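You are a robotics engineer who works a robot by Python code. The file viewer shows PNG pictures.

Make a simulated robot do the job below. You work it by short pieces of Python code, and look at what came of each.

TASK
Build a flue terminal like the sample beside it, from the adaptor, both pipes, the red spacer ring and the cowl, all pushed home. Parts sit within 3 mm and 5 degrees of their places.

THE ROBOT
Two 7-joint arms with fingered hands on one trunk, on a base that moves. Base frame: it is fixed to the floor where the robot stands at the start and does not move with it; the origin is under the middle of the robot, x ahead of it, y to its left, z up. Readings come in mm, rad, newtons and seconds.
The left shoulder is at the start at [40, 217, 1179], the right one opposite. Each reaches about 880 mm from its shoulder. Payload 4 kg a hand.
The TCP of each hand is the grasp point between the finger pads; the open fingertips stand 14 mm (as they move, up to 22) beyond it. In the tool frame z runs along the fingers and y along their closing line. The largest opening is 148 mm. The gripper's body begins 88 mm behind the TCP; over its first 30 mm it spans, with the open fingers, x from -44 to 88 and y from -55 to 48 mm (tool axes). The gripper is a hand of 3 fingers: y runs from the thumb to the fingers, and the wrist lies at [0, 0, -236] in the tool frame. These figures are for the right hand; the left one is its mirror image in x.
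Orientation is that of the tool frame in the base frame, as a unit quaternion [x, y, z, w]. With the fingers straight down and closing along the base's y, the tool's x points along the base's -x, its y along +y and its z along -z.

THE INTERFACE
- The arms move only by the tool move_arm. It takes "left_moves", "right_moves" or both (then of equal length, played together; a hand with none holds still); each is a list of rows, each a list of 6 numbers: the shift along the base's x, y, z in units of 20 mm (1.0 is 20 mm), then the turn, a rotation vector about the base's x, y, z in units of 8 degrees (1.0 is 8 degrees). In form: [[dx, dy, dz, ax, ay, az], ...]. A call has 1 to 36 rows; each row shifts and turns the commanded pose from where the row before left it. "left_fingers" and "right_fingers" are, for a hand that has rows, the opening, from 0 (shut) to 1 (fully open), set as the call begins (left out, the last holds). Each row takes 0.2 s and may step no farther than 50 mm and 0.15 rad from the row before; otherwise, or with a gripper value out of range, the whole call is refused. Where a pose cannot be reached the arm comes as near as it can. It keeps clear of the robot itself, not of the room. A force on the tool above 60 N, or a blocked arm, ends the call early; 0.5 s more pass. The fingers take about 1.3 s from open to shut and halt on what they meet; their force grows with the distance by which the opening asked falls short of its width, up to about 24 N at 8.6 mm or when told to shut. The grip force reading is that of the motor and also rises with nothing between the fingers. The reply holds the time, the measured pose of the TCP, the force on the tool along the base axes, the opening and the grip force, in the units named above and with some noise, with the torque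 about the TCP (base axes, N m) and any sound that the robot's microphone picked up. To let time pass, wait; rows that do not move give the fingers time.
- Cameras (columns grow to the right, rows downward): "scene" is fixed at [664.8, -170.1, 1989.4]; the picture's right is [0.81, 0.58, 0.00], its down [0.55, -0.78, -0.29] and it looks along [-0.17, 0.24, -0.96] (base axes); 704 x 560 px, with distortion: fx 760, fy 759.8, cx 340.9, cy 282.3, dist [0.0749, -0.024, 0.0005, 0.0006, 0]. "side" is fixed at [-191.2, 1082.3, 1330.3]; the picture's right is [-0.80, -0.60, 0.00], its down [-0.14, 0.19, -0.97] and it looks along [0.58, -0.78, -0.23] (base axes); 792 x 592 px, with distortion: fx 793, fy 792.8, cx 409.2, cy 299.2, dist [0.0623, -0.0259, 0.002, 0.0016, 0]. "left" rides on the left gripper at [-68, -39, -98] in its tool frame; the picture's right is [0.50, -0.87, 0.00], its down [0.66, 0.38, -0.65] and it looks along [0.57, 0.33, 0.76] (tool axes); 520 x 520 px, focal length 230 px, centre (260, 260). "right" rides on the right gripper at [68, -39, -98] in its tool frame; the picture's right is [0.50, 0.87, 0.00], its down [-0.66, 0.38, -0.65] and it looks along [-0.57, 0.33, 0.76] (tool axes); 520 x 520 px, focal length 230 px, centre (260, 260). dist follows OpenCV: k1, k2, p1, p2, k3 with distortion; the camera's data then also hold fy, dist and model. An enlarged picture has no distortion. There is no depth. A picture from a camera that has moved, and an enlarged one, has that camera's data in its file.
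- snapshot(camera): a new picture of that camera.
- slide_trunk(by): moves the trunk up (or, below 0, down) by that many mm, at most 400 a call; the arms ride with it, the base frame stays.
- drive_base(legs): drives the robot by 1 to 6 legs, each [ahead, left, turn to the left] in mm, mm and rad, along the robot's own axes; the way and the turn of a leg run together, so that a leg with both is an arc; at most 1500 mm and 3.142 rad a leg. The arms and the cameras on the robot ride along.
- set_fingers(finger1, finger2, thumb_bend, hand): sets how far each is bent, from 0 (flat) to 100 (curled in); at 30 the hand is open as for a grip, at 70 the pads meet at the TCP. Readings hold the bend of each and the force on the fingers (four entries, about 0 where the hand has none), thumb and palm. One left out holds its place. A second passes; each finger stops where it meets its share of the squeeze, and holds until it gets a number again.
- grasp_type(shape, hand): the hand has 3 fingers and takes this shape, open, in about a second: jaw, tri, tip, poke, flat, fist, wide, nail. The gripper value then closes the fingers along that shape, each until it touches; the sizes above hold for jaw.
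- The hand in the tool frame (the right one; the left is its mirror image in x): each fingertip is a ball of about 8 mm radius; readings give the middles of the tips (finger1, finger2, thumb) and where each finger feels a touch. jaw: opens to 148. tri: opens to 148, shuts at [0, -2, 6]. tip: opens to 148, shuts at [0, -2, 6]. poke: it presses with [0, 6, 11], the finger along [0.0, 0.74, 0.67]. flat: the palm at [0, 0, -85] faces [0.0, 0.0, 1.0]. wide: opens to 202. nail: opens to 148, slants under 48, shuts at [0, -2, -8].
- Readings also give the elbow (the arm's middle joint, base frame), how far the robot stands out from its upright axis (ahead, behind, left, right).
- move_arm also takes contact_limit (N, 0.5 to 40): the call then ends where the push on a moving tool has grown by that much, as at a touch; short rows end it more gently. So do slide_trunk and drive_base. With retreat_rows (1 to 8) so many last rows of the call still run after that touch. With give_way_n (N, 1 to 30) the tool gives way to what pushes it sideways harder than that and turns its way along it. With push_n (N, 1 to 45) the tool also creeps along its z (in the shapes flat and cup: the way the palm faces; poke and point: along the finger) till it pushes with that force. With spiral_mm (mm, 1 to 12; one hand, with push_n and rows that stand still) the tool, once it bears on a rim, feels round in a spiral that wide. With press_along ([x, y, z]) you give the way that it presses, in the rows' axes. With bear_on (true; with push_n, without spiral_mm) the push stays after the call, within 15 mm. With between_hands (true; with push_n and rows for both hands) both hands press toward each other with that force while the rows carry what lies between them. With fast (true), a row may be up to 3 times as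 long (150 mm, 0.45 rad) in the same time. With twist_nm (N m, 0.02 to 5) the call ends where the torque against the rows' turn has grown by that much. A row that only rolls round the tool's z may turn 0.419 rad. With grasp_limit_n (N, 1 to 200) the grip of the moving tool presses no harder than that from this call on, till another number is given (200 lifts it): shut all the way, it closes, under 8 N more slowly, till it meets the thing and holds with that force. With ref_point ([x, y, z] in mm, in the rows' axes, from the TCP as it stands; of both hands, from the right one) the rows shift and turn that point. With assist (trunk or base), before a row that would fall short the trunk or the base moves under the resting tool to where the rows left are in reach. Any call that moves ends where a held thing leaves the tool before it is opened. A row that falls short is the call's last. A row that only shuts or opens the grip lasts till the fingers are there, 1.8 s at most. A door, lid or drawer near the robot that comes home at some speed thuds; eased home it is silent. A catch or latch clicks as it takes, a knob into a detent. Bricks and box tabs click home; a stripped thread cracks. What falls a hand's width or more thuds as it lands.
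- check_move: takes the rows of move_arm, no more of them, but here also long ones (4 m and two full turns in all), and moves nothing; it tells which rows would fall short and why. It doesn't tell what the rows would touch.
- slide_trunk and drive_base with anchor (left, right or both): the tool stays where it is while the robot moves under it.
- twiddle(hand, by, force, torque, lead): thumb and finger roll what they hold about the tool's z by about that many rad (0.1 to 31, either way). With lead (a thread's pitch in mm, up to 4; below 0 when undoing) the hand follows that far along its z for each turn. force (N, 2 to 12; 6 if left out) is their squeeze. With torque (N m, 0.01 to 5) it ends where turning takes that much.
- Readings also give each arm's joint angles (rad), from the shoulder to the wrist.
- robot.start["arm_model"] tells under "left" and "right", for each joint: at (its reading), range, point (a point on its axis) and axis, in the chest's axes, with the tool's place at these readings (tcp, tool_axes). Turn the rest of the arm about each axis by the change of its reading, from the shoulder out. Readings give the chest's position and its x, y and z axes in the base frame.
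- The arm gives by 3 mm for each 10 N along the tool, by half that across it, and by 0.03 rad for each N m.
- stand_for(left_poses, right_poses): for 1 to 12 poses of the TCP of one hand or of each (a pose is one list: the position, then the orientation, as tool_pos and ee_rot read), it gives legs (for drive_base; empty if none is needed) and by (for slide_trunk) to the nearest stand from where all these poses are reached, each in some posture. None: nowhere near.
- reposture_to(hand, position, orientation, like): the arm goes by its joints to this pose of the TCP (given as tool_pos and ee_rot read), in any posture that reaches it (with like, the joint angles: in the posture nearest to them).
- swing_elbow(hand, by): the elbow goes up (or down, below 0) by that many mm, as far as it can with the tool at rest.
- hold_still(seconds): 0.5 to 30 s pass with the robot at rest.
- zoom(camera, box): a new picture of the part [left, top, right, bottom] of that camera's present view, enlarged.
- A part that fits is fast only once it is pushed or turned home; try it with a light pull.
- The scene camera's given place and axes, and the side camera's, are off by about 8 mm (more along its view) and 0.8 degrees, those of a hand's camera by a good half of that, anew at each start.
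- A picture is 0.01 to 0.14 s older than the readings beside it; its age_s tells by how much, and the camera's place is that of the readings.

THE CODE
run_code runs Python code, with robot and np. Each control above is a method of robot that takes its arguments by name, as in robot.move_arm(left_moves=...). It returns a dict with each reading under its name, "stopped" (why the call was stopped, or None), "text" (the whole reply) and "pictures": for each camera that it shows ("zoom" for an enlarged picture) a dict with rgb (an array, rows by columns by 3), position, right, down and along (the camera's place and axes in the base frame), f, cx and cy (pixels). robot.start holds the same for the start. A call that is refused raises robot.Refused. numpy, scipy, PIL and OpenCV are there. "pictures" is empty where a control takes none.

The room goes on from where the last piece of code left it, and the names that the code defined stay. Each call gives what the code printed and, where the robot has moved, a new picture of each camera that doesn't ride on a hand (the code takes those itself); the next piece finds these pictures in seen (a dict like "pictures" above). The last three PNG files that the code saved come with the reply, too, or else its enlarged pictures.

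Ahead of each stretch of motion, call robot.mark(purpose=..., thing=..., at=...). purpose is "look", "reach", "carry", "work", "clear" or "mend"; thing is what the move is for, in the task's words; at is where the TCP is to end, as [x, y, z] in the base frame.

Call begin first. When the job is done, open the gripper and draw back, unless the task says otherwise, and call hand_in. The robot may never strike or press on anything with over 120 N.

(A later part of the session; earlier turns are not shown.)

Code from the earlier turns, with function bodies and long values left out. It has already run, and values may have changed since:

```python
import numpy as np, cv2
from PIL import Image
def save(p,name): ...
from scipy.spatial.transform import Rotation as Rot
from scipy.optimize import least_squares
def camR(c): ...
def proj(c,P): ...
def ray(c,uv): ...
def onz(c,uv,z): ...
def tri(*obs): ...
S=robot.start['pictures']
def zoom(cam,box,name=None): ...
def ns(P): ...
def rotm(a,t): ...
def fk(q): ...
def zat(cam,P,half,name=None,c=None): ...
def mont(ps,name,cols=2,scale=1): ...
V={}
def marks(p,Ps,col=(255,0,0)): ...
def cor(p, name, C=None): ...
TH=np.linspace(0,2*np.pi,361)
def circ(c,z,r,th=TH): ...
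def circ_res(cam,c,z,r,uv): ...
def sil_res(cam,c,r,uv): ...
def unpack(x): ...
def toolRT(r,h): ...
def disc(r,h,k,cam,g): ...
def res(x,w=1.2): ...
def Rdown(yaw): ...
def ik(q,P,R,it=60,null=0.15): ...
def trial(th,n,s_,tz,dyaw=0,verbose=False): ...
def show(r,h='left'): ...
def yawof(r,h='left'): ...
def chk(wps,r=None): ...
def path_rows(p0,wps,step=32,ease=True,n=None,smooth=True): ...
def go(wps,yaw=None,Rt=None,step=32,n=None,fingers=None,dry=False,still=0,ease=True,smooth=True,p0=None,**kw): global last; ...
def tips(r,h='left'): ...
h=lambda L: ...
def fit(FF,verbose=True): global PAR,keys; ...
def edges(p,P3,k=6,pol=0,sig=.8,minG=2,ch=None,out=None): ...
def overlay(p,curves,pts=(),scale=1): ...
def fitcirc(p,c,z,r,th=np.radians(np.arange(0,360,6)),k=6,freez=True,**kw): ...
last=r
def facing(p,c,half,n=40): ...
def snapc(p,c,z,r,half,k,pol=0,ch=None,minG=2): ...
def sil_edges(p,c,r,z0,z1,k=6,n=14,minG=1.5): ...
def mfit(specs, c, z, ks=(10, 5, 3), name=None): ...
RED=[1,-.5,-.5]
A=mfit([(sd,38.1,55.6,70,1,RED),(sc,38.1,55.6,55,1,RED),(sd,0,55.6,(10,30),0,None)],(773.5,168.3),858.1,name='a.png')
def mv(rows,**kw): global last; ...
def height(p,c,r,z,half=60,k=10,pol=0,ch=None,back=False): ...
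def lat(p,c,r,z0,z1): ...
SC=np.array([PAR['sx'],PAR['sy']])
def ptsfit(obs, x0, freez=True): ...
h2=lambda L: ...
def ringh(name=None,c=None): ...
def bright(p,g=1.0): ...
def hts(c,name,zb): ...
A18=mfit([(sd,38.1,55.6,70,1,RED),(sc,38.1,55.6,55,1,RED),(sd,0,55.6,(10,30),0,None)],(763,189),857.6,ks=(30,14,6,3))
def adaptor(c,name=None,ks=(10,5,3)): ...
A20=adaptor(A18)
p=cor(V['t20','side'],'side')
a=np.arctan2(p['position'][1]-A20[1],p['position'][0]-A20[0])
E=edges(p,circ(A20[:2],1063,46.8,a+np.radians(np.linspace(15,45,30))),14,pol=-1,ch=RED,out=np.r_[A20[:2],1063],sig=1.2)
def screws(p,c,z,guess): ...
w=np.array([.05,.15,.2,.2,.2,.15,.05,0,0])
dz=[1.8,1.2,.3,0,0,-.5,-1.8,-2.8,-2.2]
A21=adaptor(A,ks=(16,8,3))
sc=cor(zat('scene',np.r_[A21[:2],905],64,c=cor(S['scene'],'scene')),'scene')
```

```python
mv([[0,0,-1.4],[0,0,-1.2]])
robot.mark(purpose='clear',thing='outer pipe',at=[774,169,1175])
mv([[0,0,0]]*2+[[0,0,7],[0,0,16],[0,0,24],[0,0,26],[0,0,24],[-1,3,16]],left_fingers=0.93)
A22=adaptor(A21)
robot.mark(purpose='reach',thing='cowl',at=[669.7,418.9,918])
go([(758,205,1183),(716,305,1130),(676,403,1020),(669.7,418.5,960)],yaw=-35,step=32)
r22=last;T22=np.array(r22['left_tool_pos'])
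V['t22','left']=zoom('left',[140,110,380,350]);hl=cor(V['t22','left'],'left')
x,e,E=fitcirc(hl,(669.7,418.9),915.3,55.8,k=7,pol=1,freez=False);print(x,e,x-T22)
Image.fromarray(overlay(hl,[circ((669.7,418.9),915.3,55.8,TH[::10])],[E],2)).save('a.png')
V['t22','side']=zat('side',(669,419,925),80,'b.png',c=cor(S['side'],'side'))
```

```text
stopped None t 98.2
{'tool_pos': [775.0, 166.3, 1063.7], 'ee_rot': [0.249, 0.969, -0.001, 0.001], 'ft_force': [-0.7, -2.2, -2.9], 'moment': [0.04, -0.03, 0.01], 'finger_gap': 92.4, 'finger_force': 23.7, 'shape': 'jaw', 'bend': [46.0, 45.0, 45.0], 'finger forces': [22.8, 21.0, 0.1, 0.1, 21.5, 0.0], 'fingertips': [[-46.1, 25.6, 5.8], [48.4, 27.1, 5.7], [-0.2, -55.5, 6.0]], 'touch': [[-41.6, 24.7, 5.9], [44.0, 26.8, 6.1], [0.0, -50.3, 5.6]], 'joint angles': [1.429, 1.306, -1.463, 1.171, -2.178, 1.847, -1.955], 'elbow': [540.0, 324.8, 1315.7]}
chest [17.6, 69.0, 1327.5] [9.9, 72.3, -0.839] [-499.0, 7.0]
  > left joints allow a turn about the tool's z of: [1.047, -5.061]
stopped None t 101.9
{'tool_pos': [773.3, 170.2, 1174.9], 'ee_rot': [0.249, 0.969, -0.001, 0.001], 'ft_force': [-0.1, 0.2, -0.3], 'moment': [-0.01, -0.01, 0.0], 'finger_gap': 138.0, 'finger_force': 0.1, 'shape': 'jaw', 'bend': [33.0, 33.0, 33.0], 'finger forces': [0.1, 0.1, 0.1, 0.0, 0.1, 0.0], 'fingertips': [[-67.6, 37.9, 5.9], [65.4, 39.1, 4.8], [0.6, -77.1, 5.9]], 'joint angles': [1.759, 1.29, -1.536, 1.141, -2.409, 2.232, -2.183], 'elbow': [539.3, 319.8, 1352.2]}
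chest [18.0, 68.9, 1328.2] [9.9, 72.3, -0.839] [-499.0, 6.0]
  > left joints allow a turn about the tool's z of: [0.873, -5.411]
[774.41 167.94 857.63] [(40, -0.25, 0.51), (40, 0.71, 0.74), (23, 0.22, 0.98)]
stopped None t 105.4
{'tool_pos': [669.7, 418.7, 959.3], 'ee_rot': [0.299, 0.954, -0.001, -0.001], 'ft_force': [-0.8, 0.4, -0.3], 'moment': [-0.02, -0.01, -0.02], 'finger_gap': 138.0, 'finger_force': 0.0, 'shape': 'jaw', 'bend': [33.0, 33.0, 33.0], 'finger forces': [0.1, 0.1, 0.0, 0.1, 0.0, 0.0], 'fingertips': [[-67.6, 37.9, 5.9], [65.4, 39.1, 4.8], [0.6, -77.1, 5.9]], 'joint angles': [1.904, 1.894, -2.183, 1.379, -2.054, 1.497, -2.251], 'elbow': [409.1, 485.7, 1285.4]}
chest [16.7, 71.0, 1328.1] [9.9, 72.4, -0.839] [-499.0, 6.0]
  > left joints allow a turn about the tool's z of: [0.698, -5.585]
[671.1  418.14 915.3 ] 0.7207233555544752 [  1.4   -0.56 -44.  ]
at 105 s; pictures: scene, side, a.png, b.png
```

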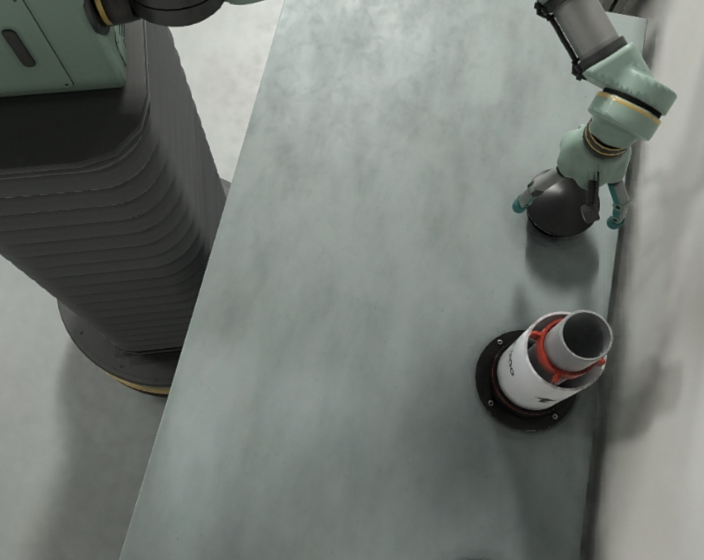

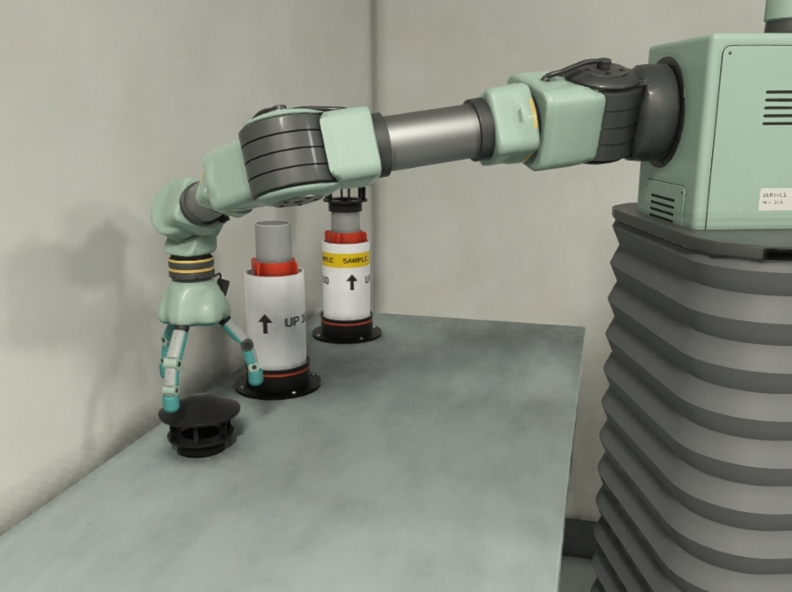

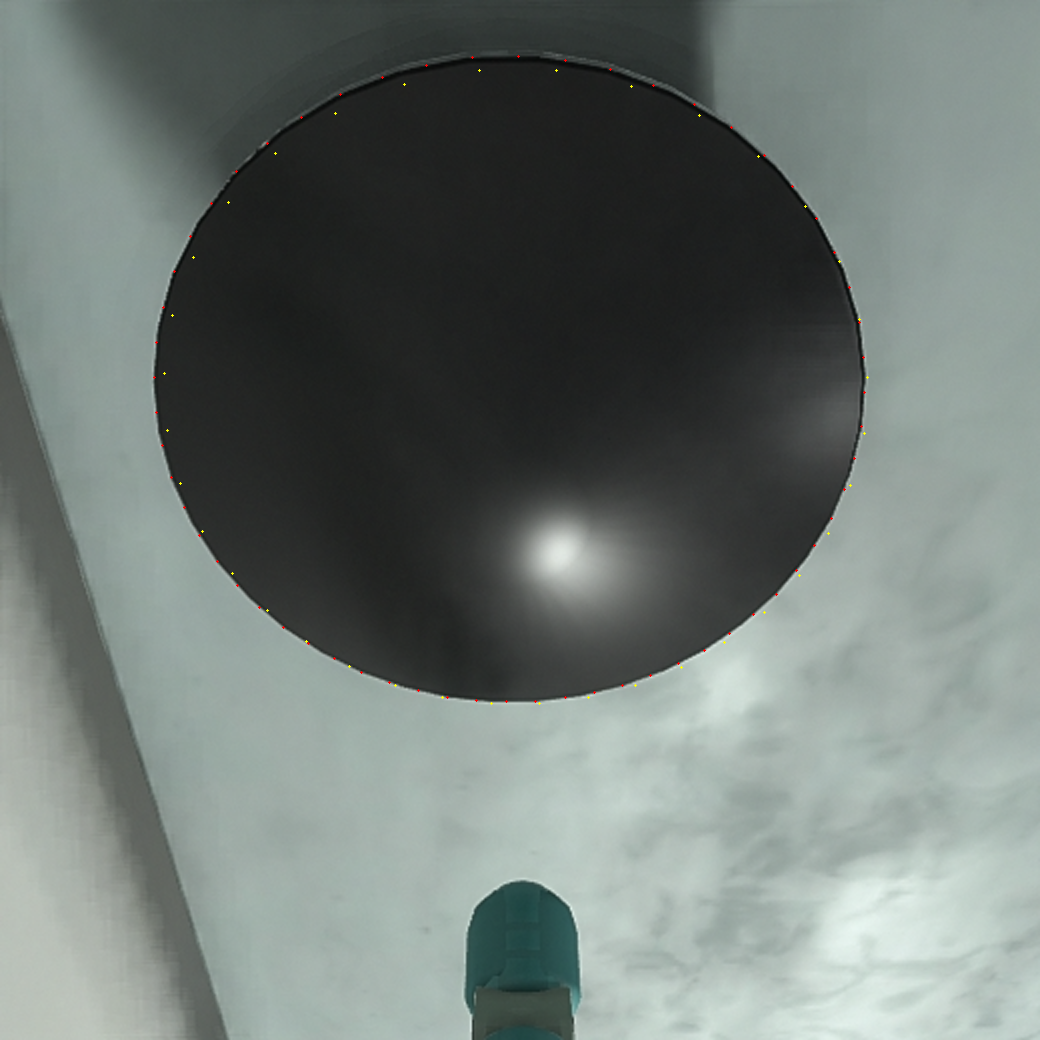

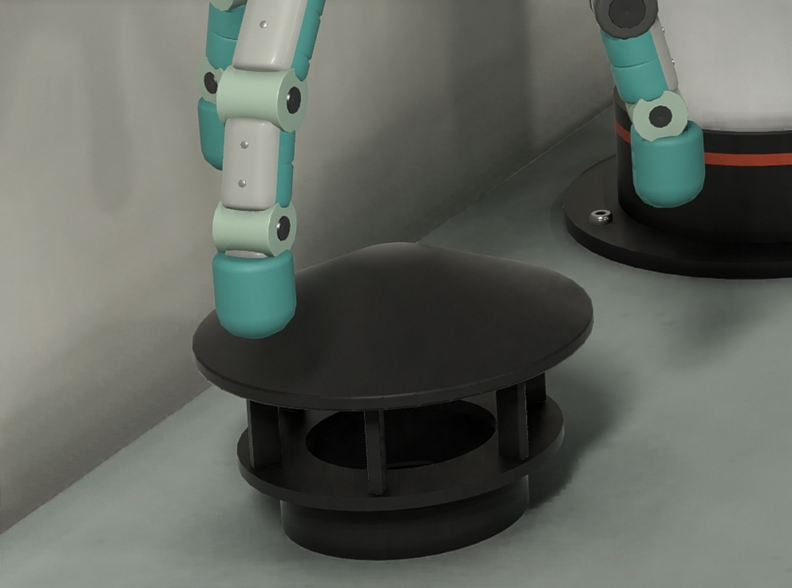

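```python
go([T22+[1.4,-1.6,-18],T22+[1.4,-1.6,-40]],step=12,fingers=0.9)
print(last['left_tool_pos'])
mv([[0,0,0]],left_fingers=0.0)
r23=last;R23,T23=toolRT(r23,'left')
V['t23','left']=zoom('left',[130,130,390,390]);hl=cor(V['t23','left'],'left')
x,e,E=fitcirc(hl,(671.1,418.1),915.3,55.8,k=9,pol=1,freez=False);print(x,e,x-T23)
Image.fromarray(overlay(hl,[],[E],2)).save('a.png')
V['t23','side']=zat('side',(669,419,915),80,'b.png',c=cor(S['side'],'side'))
WPK=[(T23[0]+1,T23[1]-2,960),(690,372,1110),(722,295,1212),(755,215,1236),(774.3,167.2,1217)]
go(WPK,yaw=-23.5,step=28,dry=True)
```

```text
stopped None t 107.1
{'tool_pos': [672.8, 415.9, 918.8], 'ee_rot': [0.299, 0.954, 0.0, -0.001], 'ft_force': [0.5, -0.6, 0.2], 'moment': [0.05, 0.01, 0.02], 'finger_gap': 131.7, 'finger_force': 0.1, 'shape': 'jaw', 'bend': [34.0, 34.0, 35.0], 'finger forces': [0.0, 0.1, 0.0, 0.0, 0.0, 0.0], 'fingertips': [[-63.6, 37.0, 5.8], [63.6, 37.1, 6.1], [0.0, -75.1, 5.6]], 'joint angles': [1.988, 1.845, -2.409, 1.306, -1.937, 1.321, -2.206], 'elbow': [425.7, 471.5, 1276.6]}
chest [16.9, 70.8, 1328.1] [9.9, 72.3, -0.839] [-499.0, 6.0]
  > left joints allow a turn about the tool's z of: [0.698, -5.585]
[672.8, 415.9, 918.8]
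stopped None t 109.2
{'tool_pos': [672.7, 416.1, 918.5], 'ee_rot': [0.299, 0.954, 0.0, -0.001], 'ft_force': [-0.6, -0.6, -0.6], 'mean force': [-0.26, -0.15, -0.09], 'moment': [-0.02, 0.0, 0.0], 'finger_gap': 102.2, 'finger_force': 24.3, 'shape': 'jaw', 'bend': [43.0, 42.0, 42.0], 'finger forces': [20.0, 19.5, 0.0, 0.0, 20.7, 0.0], 'fingertips': [[-49.4, 29.2, 5.3], [52.2, 28.7, 5.7], [0.0, -61.3, 6.5]], 'touch': [[-46.8, 26.0, 3.0], [47.8, 27.1, 3.0], [-0.7, -56.6, 4.1]], 'joint angles': [1.988, 1.845, -2.41, 1.306, -1.936, 1.321, -2.206], 'elbow': [425.7, 471.5, 1276.6]}
chest [17.0, 70.9, 1328.1] [9.9, 72.3, -0.839] [-499.0, 6.0]
  > left joints allow a turn about the tool's z of: [0.698, -5.585]
[670.27 420.48 915.3 ] 0.3530248227540176 [-2.43  4.38 -3.2 ]
[[ 672.7   416.1   918.5 ]
 [ 672.79  415.99  926.48]
 [ 673.21  415.13  945.08]
 [ 674.19  413.    971.59]
 [ 675.86  408.87  997.81]
 [ 678.16  402.85 1023.63]
 [ 681.    395.35 1048.99]
 [ 684.31  386.64 1073.92]
 [ 688.06  376.94 1098.41]
 [ 692.3   366.28 1122.42]
 [ 697.34  354.03 1145.48]
 [ 703.16  340.09 1167.38]
 [ 709.83  324.18 1187.62]
 [ 717.56  305.67 1205.05]
 [ 726.55  284.02 1217.53]
 [ 736.07  261.03 1226.92]
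 [ 745.89  237.22 1233.55]
 [ 755.92  212.74 1235.95]
 [ 765.57  188.94 1229.57]
 [ 771.76  173.55 1221.12]
 [ 774.3   167.2  1217.  ]]
every row is in reach
left fingertips at the last pose, as now bent (base frame): [[831.0, 174.0, 1212.0], [737.0, 215.0, 1212.0], [749.0, 111.0, 1212.0]]
at 109 s; pictures: scene, side, a.png, b.png
```

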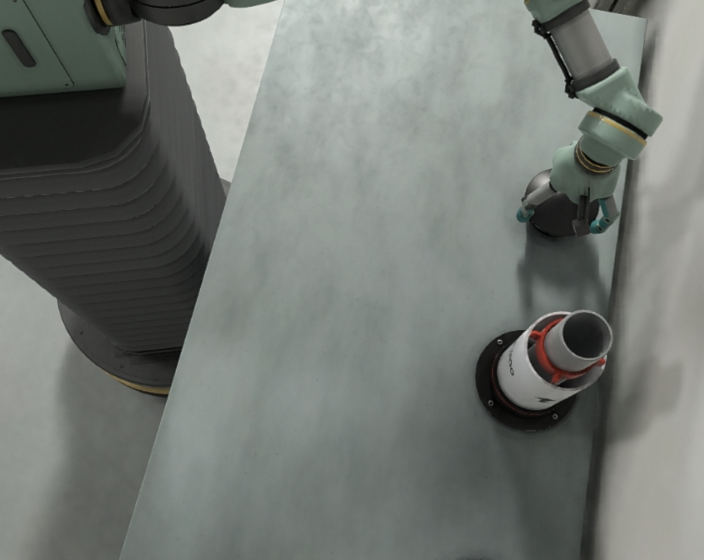

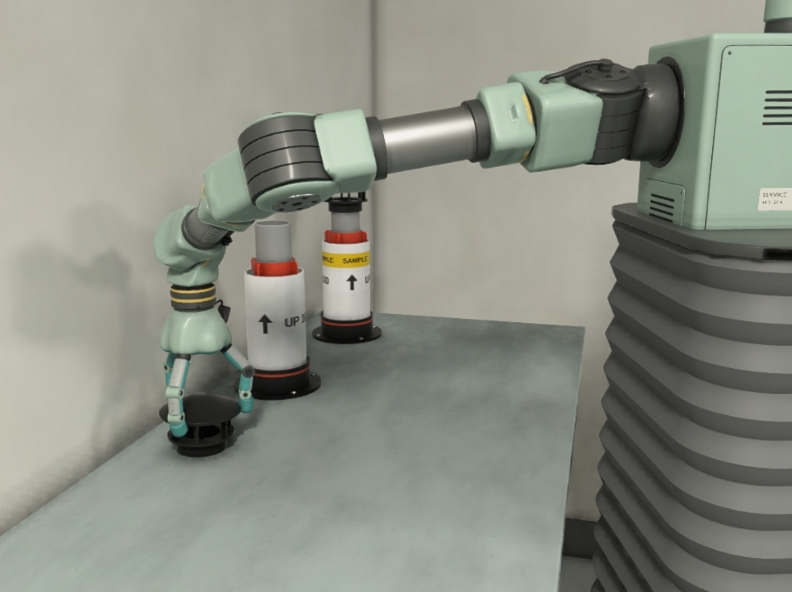

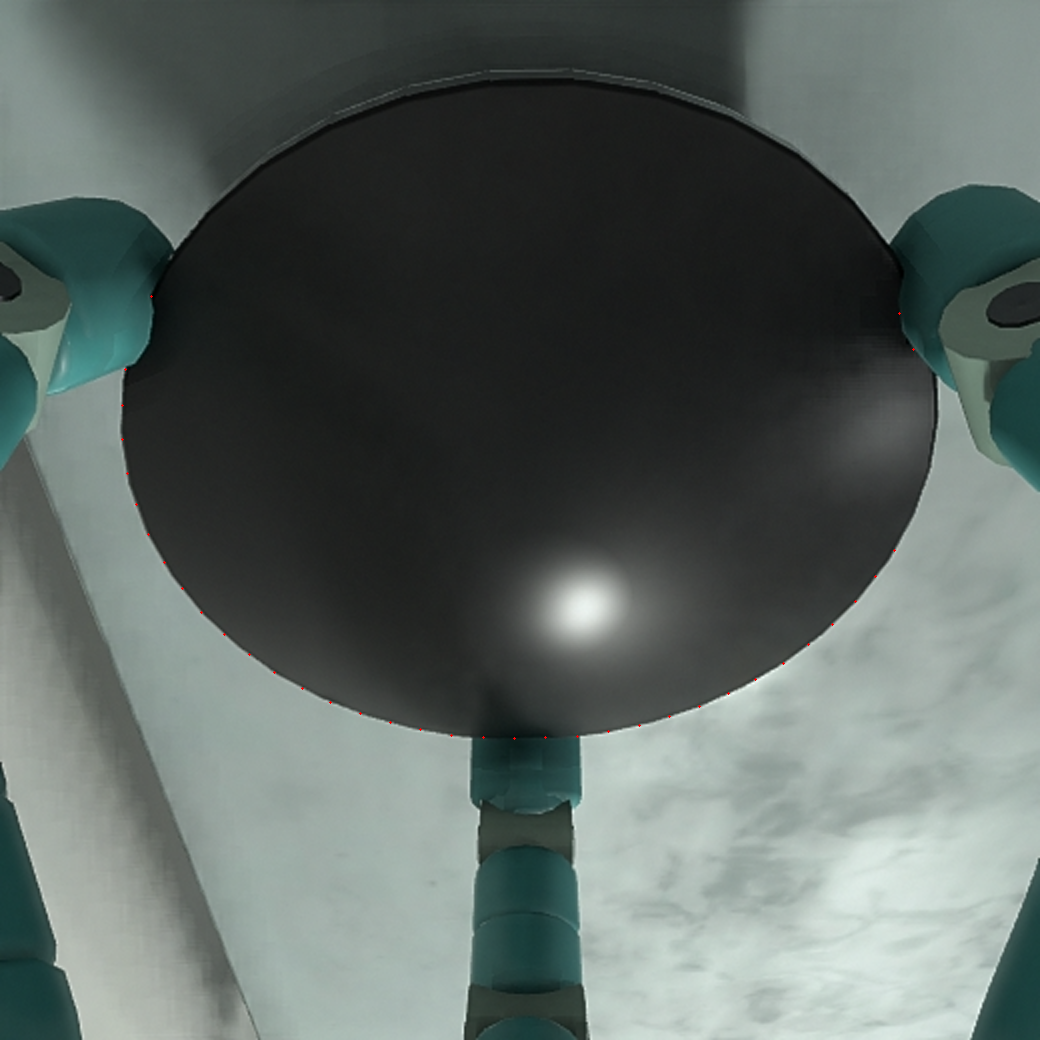

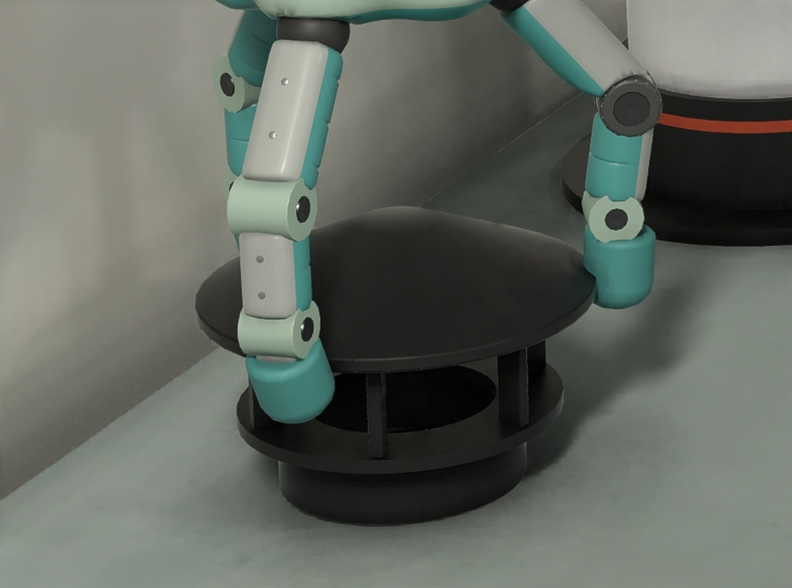

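```python
robot.mark(purpose='carry',thing='cowl',at=[775.5,166.8,1184])
WPK=[(T23[0]+1,T23[1]-2,960),(690,372,1110),(722,295,1212),(755,215,1235),(775.3,166.8,1214)]
go(WPK,yaw=-23.5,step=28,still=2)
r24=last;R24,T24=toolRT(r24,'left')
V['t24','left']=zoom('left',[130,70,390,330]);hl=cor(V['t24','left'],'left')
V['t24','side']=zat('side',(774,168,1165),52,'b.png',c=cor(S['side'],'side'))
V['t24','scene']=zat('scene',(774,168,1150),72,'c.png',c=cor(S['scene'],'scene'))
Image.fromarray(overlay(hl,[circ(T24[:2]+[-2.5,1],T24[2]-3.2,55.8,TH[::10]),circ(A22[:2],1062.6,46.8,TH[::10])],[],2)).save('a.png')
```

```text
stopped None t 113.6
{'tool_pos': [774.5, 166.1, 1214.2], 'ee_rot': [0.204, 0.979, -0.001, -0.002], 'ft_force': [0.4, -0.2, -1.4], 'mean force': [0.39, -0.37, -1.15], 'moment': [0.01, 0.01, 0.0], 'finger_gap': 100.9, 'finger_force': 23.6, 'shape': 'jaw', 'bend': [43.0, 43.0, 42.0], 'finger forces': [20.4, 18.6, 0.1, 0.0, 22.3, 0.0], 'fingertips': [[-50.6, 27.5, 5.8], [51.0, 29.0, 6.4], [-0.6, -61.9, 6.6]], 'touch': [[-48.1, 26.1, 3.1], [47.1, 27.5, 3.3], [-1.1, -57.0, 4.2]], 'joint angles': [1.827, 1.25, -1.503, 1.086, -2.56, 2.409, -2.232], 'elbow': [544.6, 308.8, 1371.0]}
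chest [18.1, 69.5, 1331.2] [9.9, 72.4, -0.839] [-499.0, 6.0]
  > left joints allow a turn about the tool's z of: [0.873, -5.411]
at 114 s; pictures: scene, side, b.png, c.png, a.png
```

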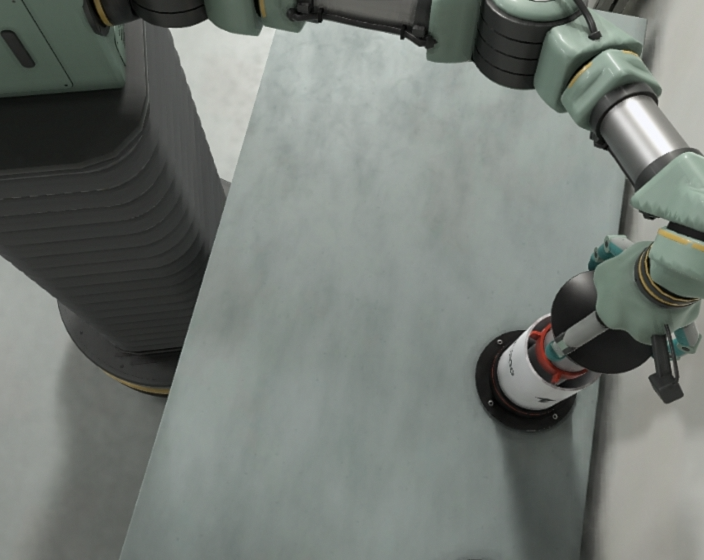

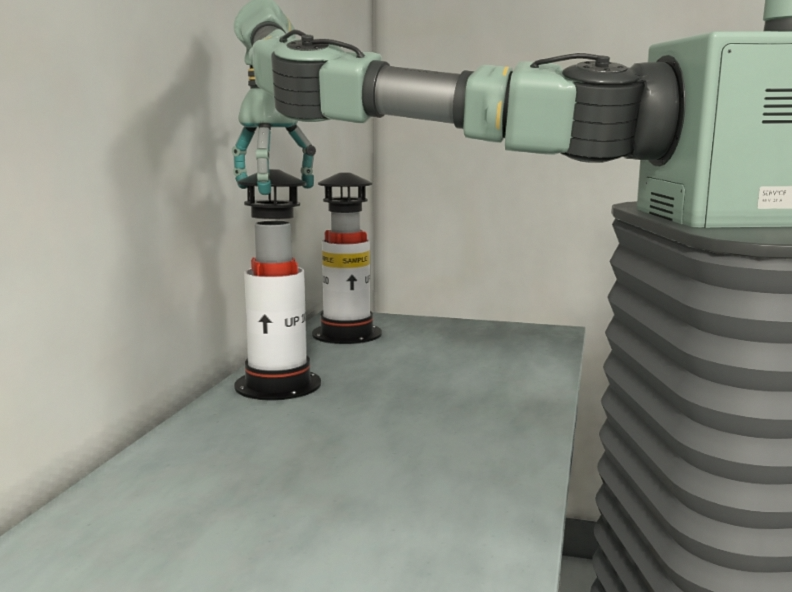

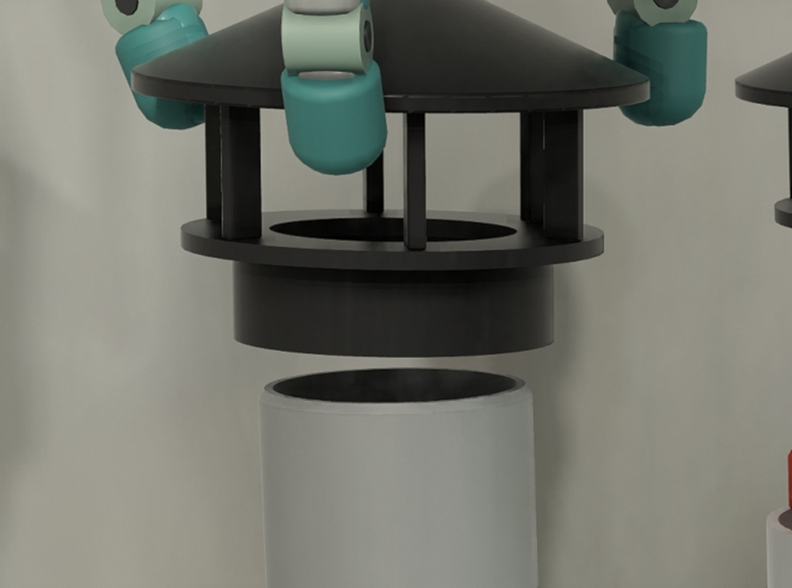

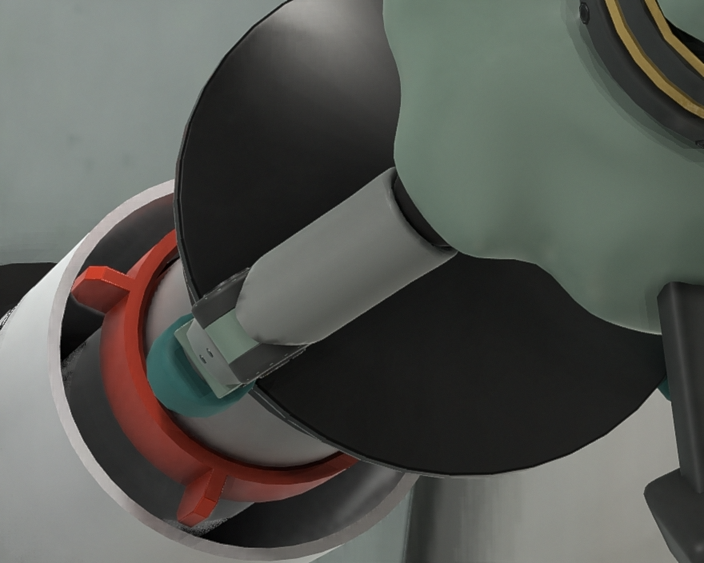

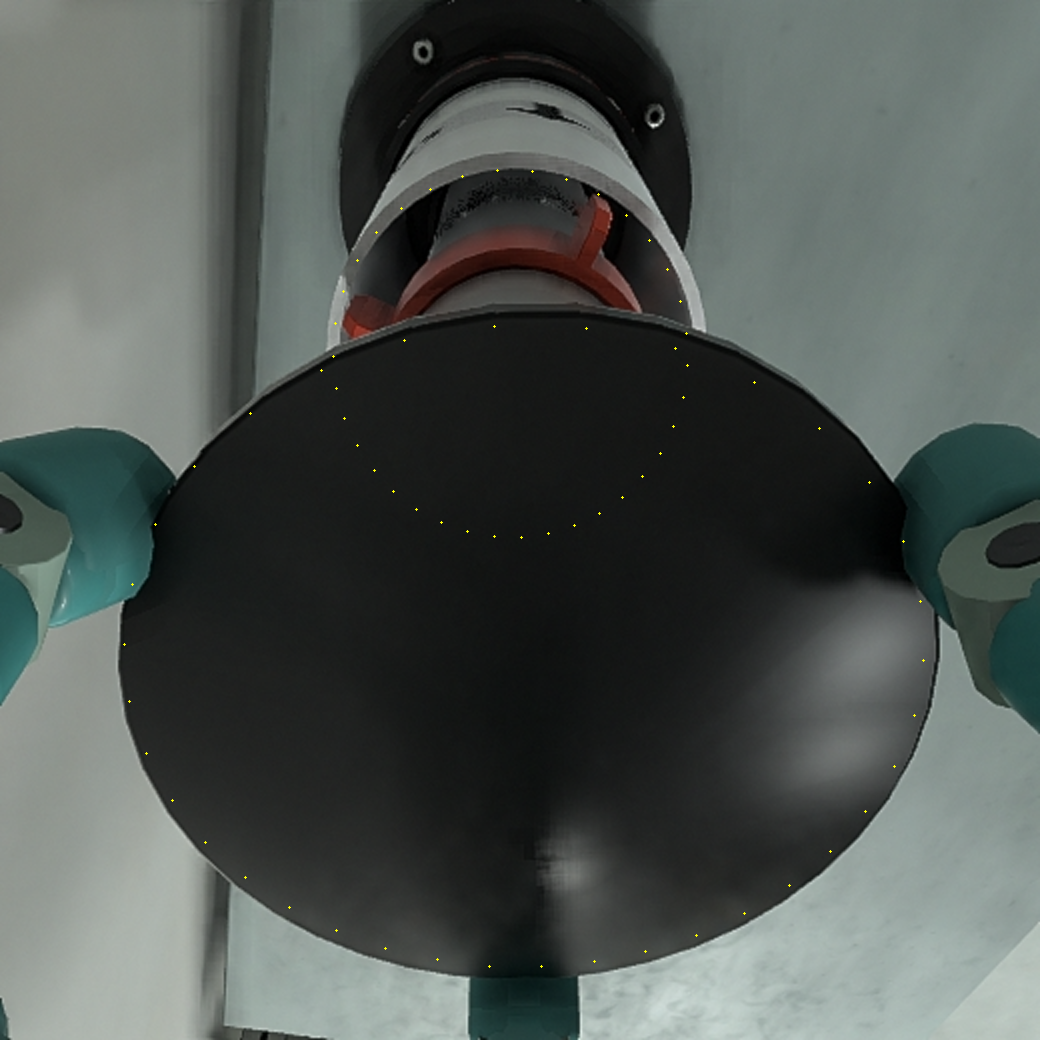

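```python
sd,sc=cor(V['t24','side'],'side'),cor(V['t24','scene'],'scene')
def inframe(p,x):
    R=Rot.from_rotvec(np.radians([x[3],x[4],0])).as_matrix();q=dict(p);q['position']=R.T@(p['position']-x[:3])
    for k in ('right','down','along'): q[k]=R.T@p[k]
    return q
O2=np.zeros(2)
def cowlfit(sd,sc,hl,x,name=None,ks=(14,8,4,3)):
    for k in ks:
        a=inframe(sd,x);obs=[]
        obs.append((sd,0,34.9,snapc(a,O2,0,34.9,80,k,1)))
        obs.append((sd,None,34.9,sil_edges(a,O2,34.9,3,14,k)))
        th=facing(a,O2,85,60);th=th[np.abs(th-th.mean())>np.radians(55)]
        obs.append((sd,19.7,45.9,edges(a,circ(O2,19.7,45.9,th),k,pol=1,out=np.r_[0,0,25])))
        obs.append((sd,54.3,55.8,edges(a,circ(O2,54.3,55.8,facing(a,O2,65,60)),k,pol=1,out=np.r_[0,0,60],minG=6)))
        if sc is not None:
            b=inframe(sc,x);obs.append((sc,54.3,55.8,snapc(b,O2,54.3,55.8,75,k,1,minG=5)))
        if hl is not None:
            c=inframe(hl,x);obs.append((hl,57.5,55.8,edges(c,circ(O2,57.5,55.8,facing(c,O2,100,60)+np.pi),k,pol=1,out=np.r_[0,0,57])))
        f=lambda x:[sil_res(inframe(p,x),O2,r,E) if z is None else circ_res(inframe(p,x),O2,z,r,E) for p,z,r,E in obs if len(E)]
        s=least_squares(lambda x:np.concatenate(f(x)),x,loss='cauchy',f_scale=1.);x=s.x
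    print(x,[(len(a),round(float(np.median(a)),2),round(float(np.median(np.abs(a))),2)) for a in f(x)])
    if name: mont([overlay(p,[],[o[3] for o in obs if o[0] is p]) for p in (sd,sc,hl) if p is not None],name)
    return x
x0=np.array([773.5,168,1153.5,1.6,-1.6])
K=cowlfit(sd,sc,None,x0,'a.png')
K2=cowlfit(sd,None,hl,x0,'b.png')
print('pipe lat',lat(sd,A22[:2],30,1108,1138),'collar lat',lat(sd,A22[:2],34.9,1157,1166))
print(fitcirc(sc,A22[:2],1062.6,46.8,th=facing(sc,A22[:2],95,50),k=7,pol=1,freez=False)[:2])
print(fitcirc(hl,A22[:2],1062.6,46.8,th=facing(hl,A22[:2],70,50),k=7,pol=1,freez=False)[:2])
```

```text
[ 774.22  168.58 1155.55    1.44   -0.73] [(40, 0.29, 0.29), (28, -0.0, 0.01), (22, -0.95, 0.95), (22, -0.01, 0.28), (32, 0.08, 0.6)]
[ 774.04  168.74 1155.53    1.51   -0.72] [(40, 0.23, 0.25), (28, -0.11, 0.11), (22, -1.04, 1.04), (22, 0.06, 0.13), (24, -0.02, 1.27)]
pipe lat (array([ 0.4 , -0.15]), array([0.69, 0.73])) collar lat (array([0.16, 0.02]), array([0.69, 0.73]))
(array([ 774.19,  168.16, 1062.6 ]), np.float64(0.2383770455009178))
(array([ 773.2 ,  166.72, 1062.6 ]), np.float64(0.06451582332153907))
at 114 s; pictures: a.png, b.png
```

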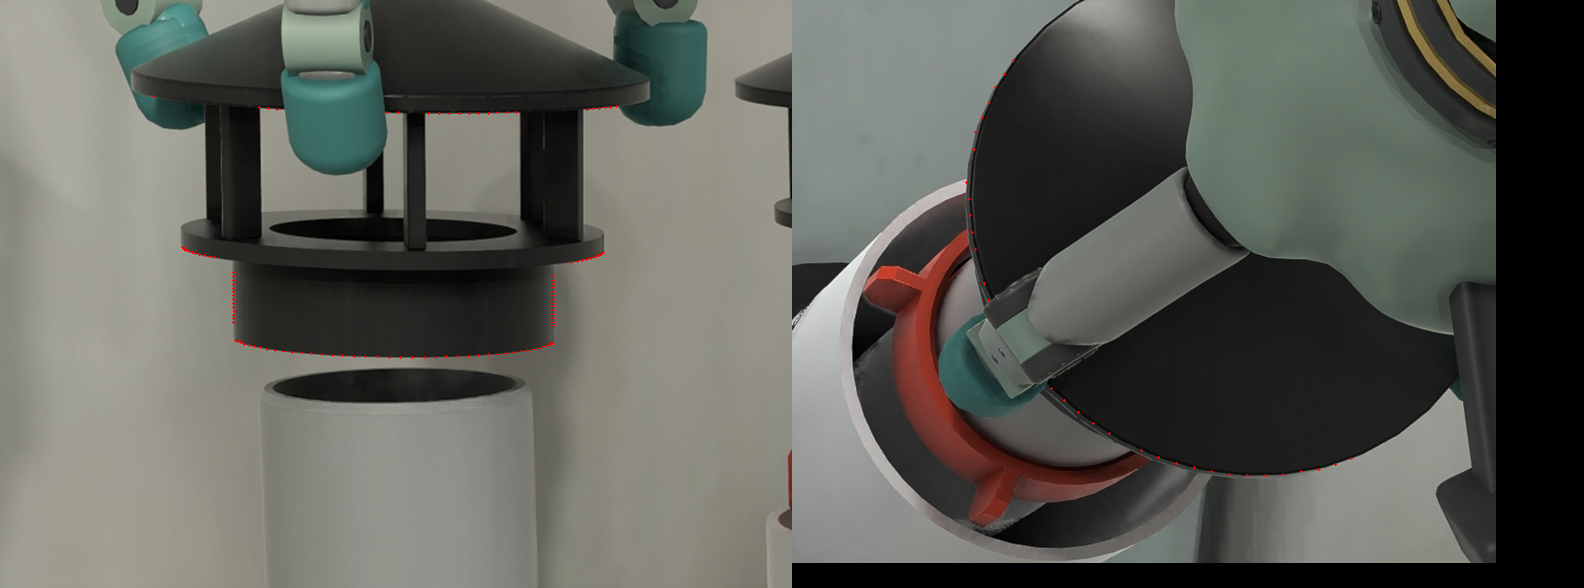

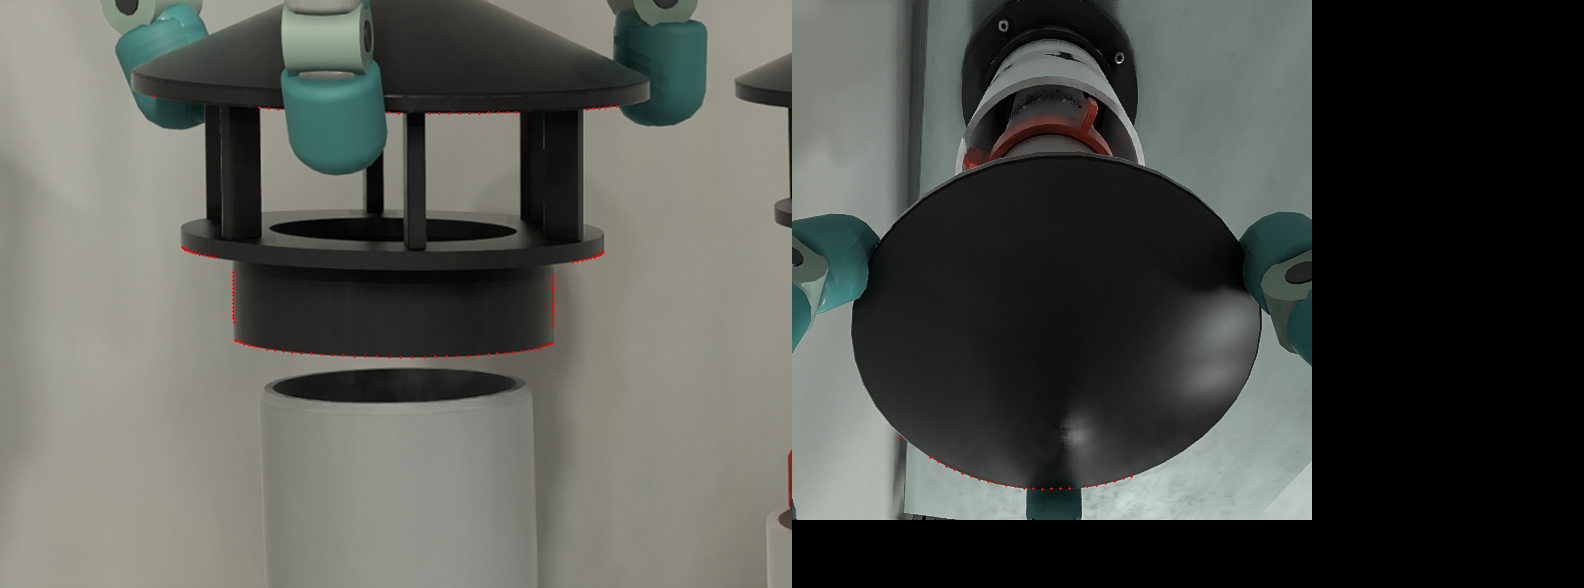

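```python
rows=[[.55,.6,-2,-.75,.38,0],[.5,.6,-2.5,-.7,.35,0]]+[[0,0,-3,0,0,0]]*9
mv(rows,contact_limit=6)
V['t25','side']=zat('side',(774,168,1140),52,'b.png',c=cor(S['side'],'side'))
sc=cor(zat('scene',(774,168,1150),72,c=cor(S['scene'],'scene')),'scene')
T25=np.array(last['left_tool_pos'])
K=cowlfit(cor(V['t25','side'],'side'),sc,None,np.r_[774.4,168.3,T25[2]-58.7,0,0]);print(K[2]-857.6)
```

```text
stopped None t 116.3
{'tool_pos': [775.9, 167.8, 1184.7], 'ee_rot': [0.203, 0.979, -0.014, -0.004], 'ft_force': [0.8, -0.2, 1.3], 'moment': [-0.03, 0.03, -0.01], 'finger_gap': 100.1, 'finger_force': 23.9, 'shape': 'jaw', 'bend': [43.0, 43.0, 42.0], 'finger forces': [20.7, 19.0, 0.0, 0.1, 23.7, 0.0], 'fingertips': [[-49.3, 28.0, 6.1], [51.0, 28.3, 5.9], [-0.6, -61.9, 6.6]], 'touch': [[-47.2, 26.2, 2.7], [48.2, 25.8, 2.8], [-0.5, -56.8, 3.9]], 'joint angles': [1.716, 1.278, -1.44, 1.103, -2.468, 2.297, -2.159], 'elbow': [542.3, 317.1, 1356.3]}
chest [18.0, 69.6, 1331.2] [9.9, 72.3, -0.839] [-499.0, 6.0]
  > left joints allow a turn about the tool's z of: [0.873, -5.236]
[ 774.09  168.79 1126.18    0.02   -0.29] [(26, 0.53, 0.53), (28, -0.01, 0.23), (22, -1.06, 1.06), (25, -0.02, 0.3), (33, -0.18, 0.65)]
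268.57529559563375
at 116 s; pictures: scene, side, b.png
```

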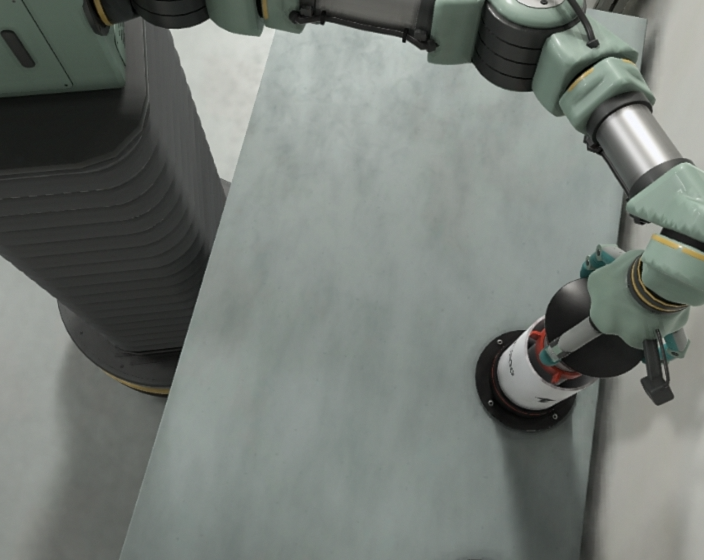

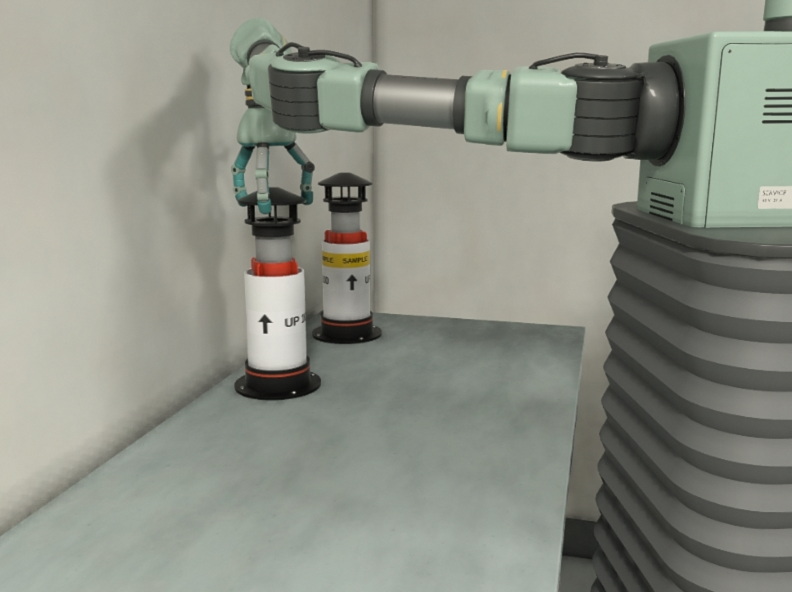

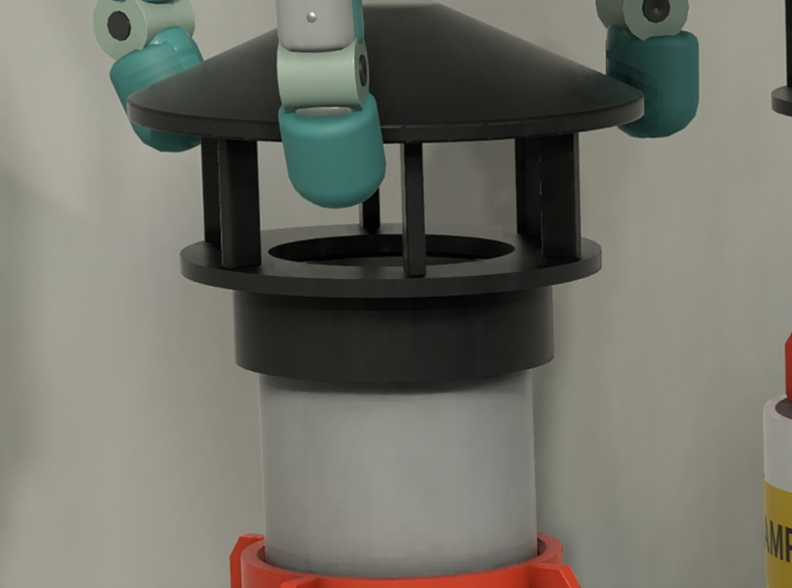

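```python
robot.mark(purpose='work',thing='cowl',at=[775.9,167.8,1182])
try: mv([[0,0,0]]*6,push_n=24,press_along=[0,0,-1])
except robot.Refused as ex:
    print('refused',ex); mv([[0,0,0]]*6,push_n=24)
def cowlnow(name=None,c=(774.4,168.3),z=1124.5):
    sd=cor(zat('side',(774,168,1140),52,name,c=cor(S['side'],'side')),'side');sc=cor(zat('scene',(774,168,1150),72,c=cor(S['scene'],'scene')),'scene')
    K=cowlfit(sd,sc,None,np.r_[c,z,0,0]);print('cowl bottom over bench',K[2]-857.6);return K
K=cowlnow('b.png')
sdS=cor(zat('side',np.r_[SC,1140],52,c=cor(S['side'],'side')),'side')
KS=cowlfit(sdS,None,None,np.r_[SC,1123.5,0,0]);print('sample',KS[2]-857.6)
```

```text
stopped None t 118.1
{'tool_pos': [776.0, 166.7, 1170.7], 'ee_rot': [0.204, 0.979, -0.023, -0.008], 'ft_force': [-0.4, -2.5, 1.5], 'mean force': [-0.09, -0.89, 8.95], 'moment': [-0.67, 0.28, -0.02], 'finger_gap': 86.0, 'finger_force': 24.2, 'shape': 'jaw', 'bend': [50.0, 49.0, 45.0], 'finger forces': [22.3, 17.7, 0.0, 0.0, 26.1, 0.0], 'fingertips': [[-39.9, 21.2, 3.8], [42.2, 23.3, 5.2], [0.2, -58.5, 4.6]], 'touch': [[-48.5, 23.9, -12.0], [47.0, 26.2, -12.0], [0.3, -57.8, -8.7]], 'joint angles': [1.66, 1.286, -1.412, 1.105, -2.414, 2.244, -2.128], 'elbow': [542.7, 316.1, 1347.3]}
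chest [18.1, 69.1, 1331.1] [10.0, 72.3, -0.839] [-499.0, 6.0]
  > left joints allow a turn about the tool's z of: [0.873, -5.236]
  > heard: snap, pop
[ 773.56  168.36 1125.1     0.     -0.53] [(27, 0.58, 0.58), (28, 0.24, 0.24), (22, -0.99, 0.99), (22, 0.01, 0.23), (33, -0.0, 0.64)]
cowl bottom over bench 267.4965806253439
[ 891.3  -147.36 1125.13   -0.23   -0.19] [(29, 0.38, 0.38), (28, -0.01, 0.03), (22, -1.14, 1.14), (39, 0.02, 0.23)]
sample 267.53370590494444
at 118 s; pictures: scene, side, b.png
```

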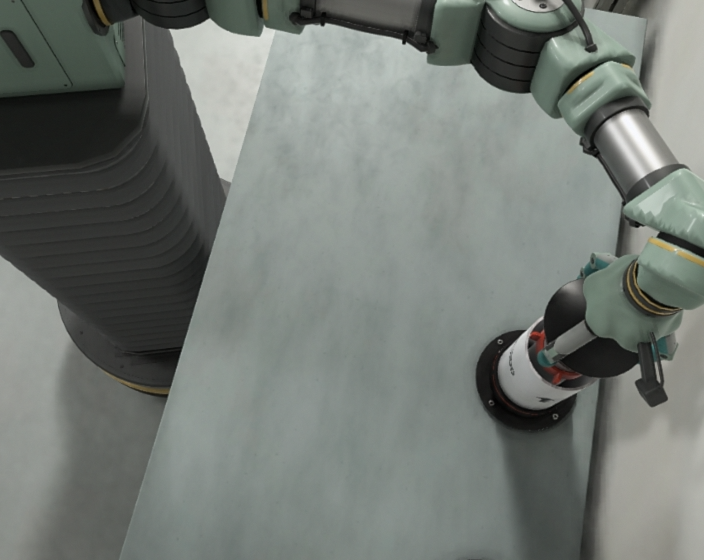

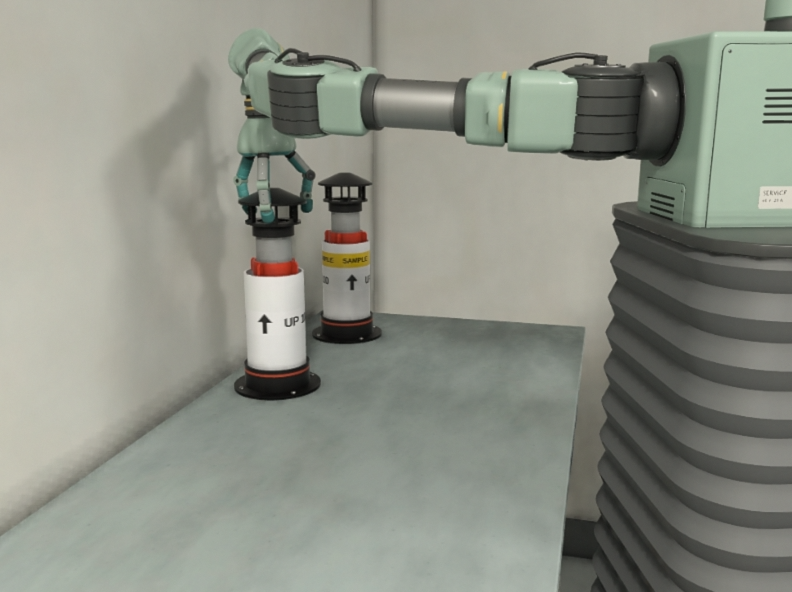

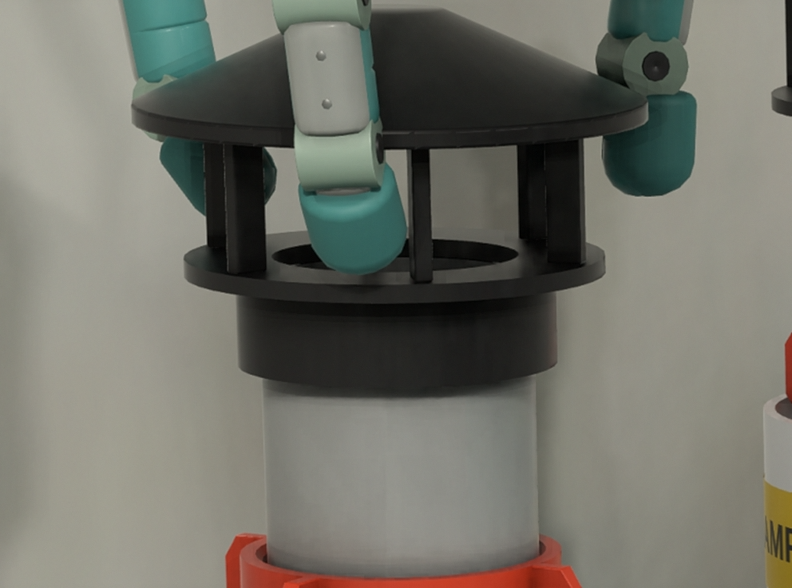

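```python
robot.mark(purpose='mend',thing='cowl',at=[774,166,1188.3])
mv([[0,0,0]]*2,left_fingers=0.87)
K=cowlnow('a.png');A26=adaptor(A22)
R,T=toolRT(last,'left');print(T,np.degrees(Rot.from_matrix(R@Rdown(-23.5).T).as_rotvec()))
```

```text
stopped None t 119.8
{'tool_pos': [775.7, 168.0, 1168.2], 'ee_rot': [0.203, 0.979, -0.013, -0.004], 'ft_force': [-0.1, -0.8, -0.1], 'mean force': [-0.13, -0.65, 0.01], 'moment': [0.0, 0.0, -0.02], 'finger_gap': 130.2, 'finger_force': 0.0, 'shape': 'jaw', 'bend': [35.0, 35.0, 35.0], 'finger forces': [0.0, 0.0, 0.0, 0.0, 0.0, 0.1], 'fingertips': [[-63.4, 37.2, 6.6], [62.3, 35.9, 6.1], [-0.5, -71.7, 6.1]], 'joint angles': [1.66, 1.286, -1.419, 1.119, -2.429, 2.241, -2.115], 'elbow': [542.7, 316.1, 1347.3]}
chest [18.0, 69.6, 1331.2] [9.9, 72.4, -0.839] [-499.0, 6.0]
  > left joints allow a turn about the tool's z of: [0.873, -5.236]
[ 775.11  169.62 1124.84   -0.28   -0.18] [(33, 0.46, 0.46), (28, -0.01, 0.12), (22, -1.08, 1.08), (34, -0.0, 0.26), (36, -0.14, 0.9)]
cowl bottom over bench 267.2406740448574
[774.63 168.55 857.66] [(40, -0.12, 0.52), (40, 0.66, 0.66), (19, -0.08, 1.28)]
[ 775.7  168.  1168.2] [-1.37  0.75  0.07]
at 120 s; pictures: scene, side, a.png
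```

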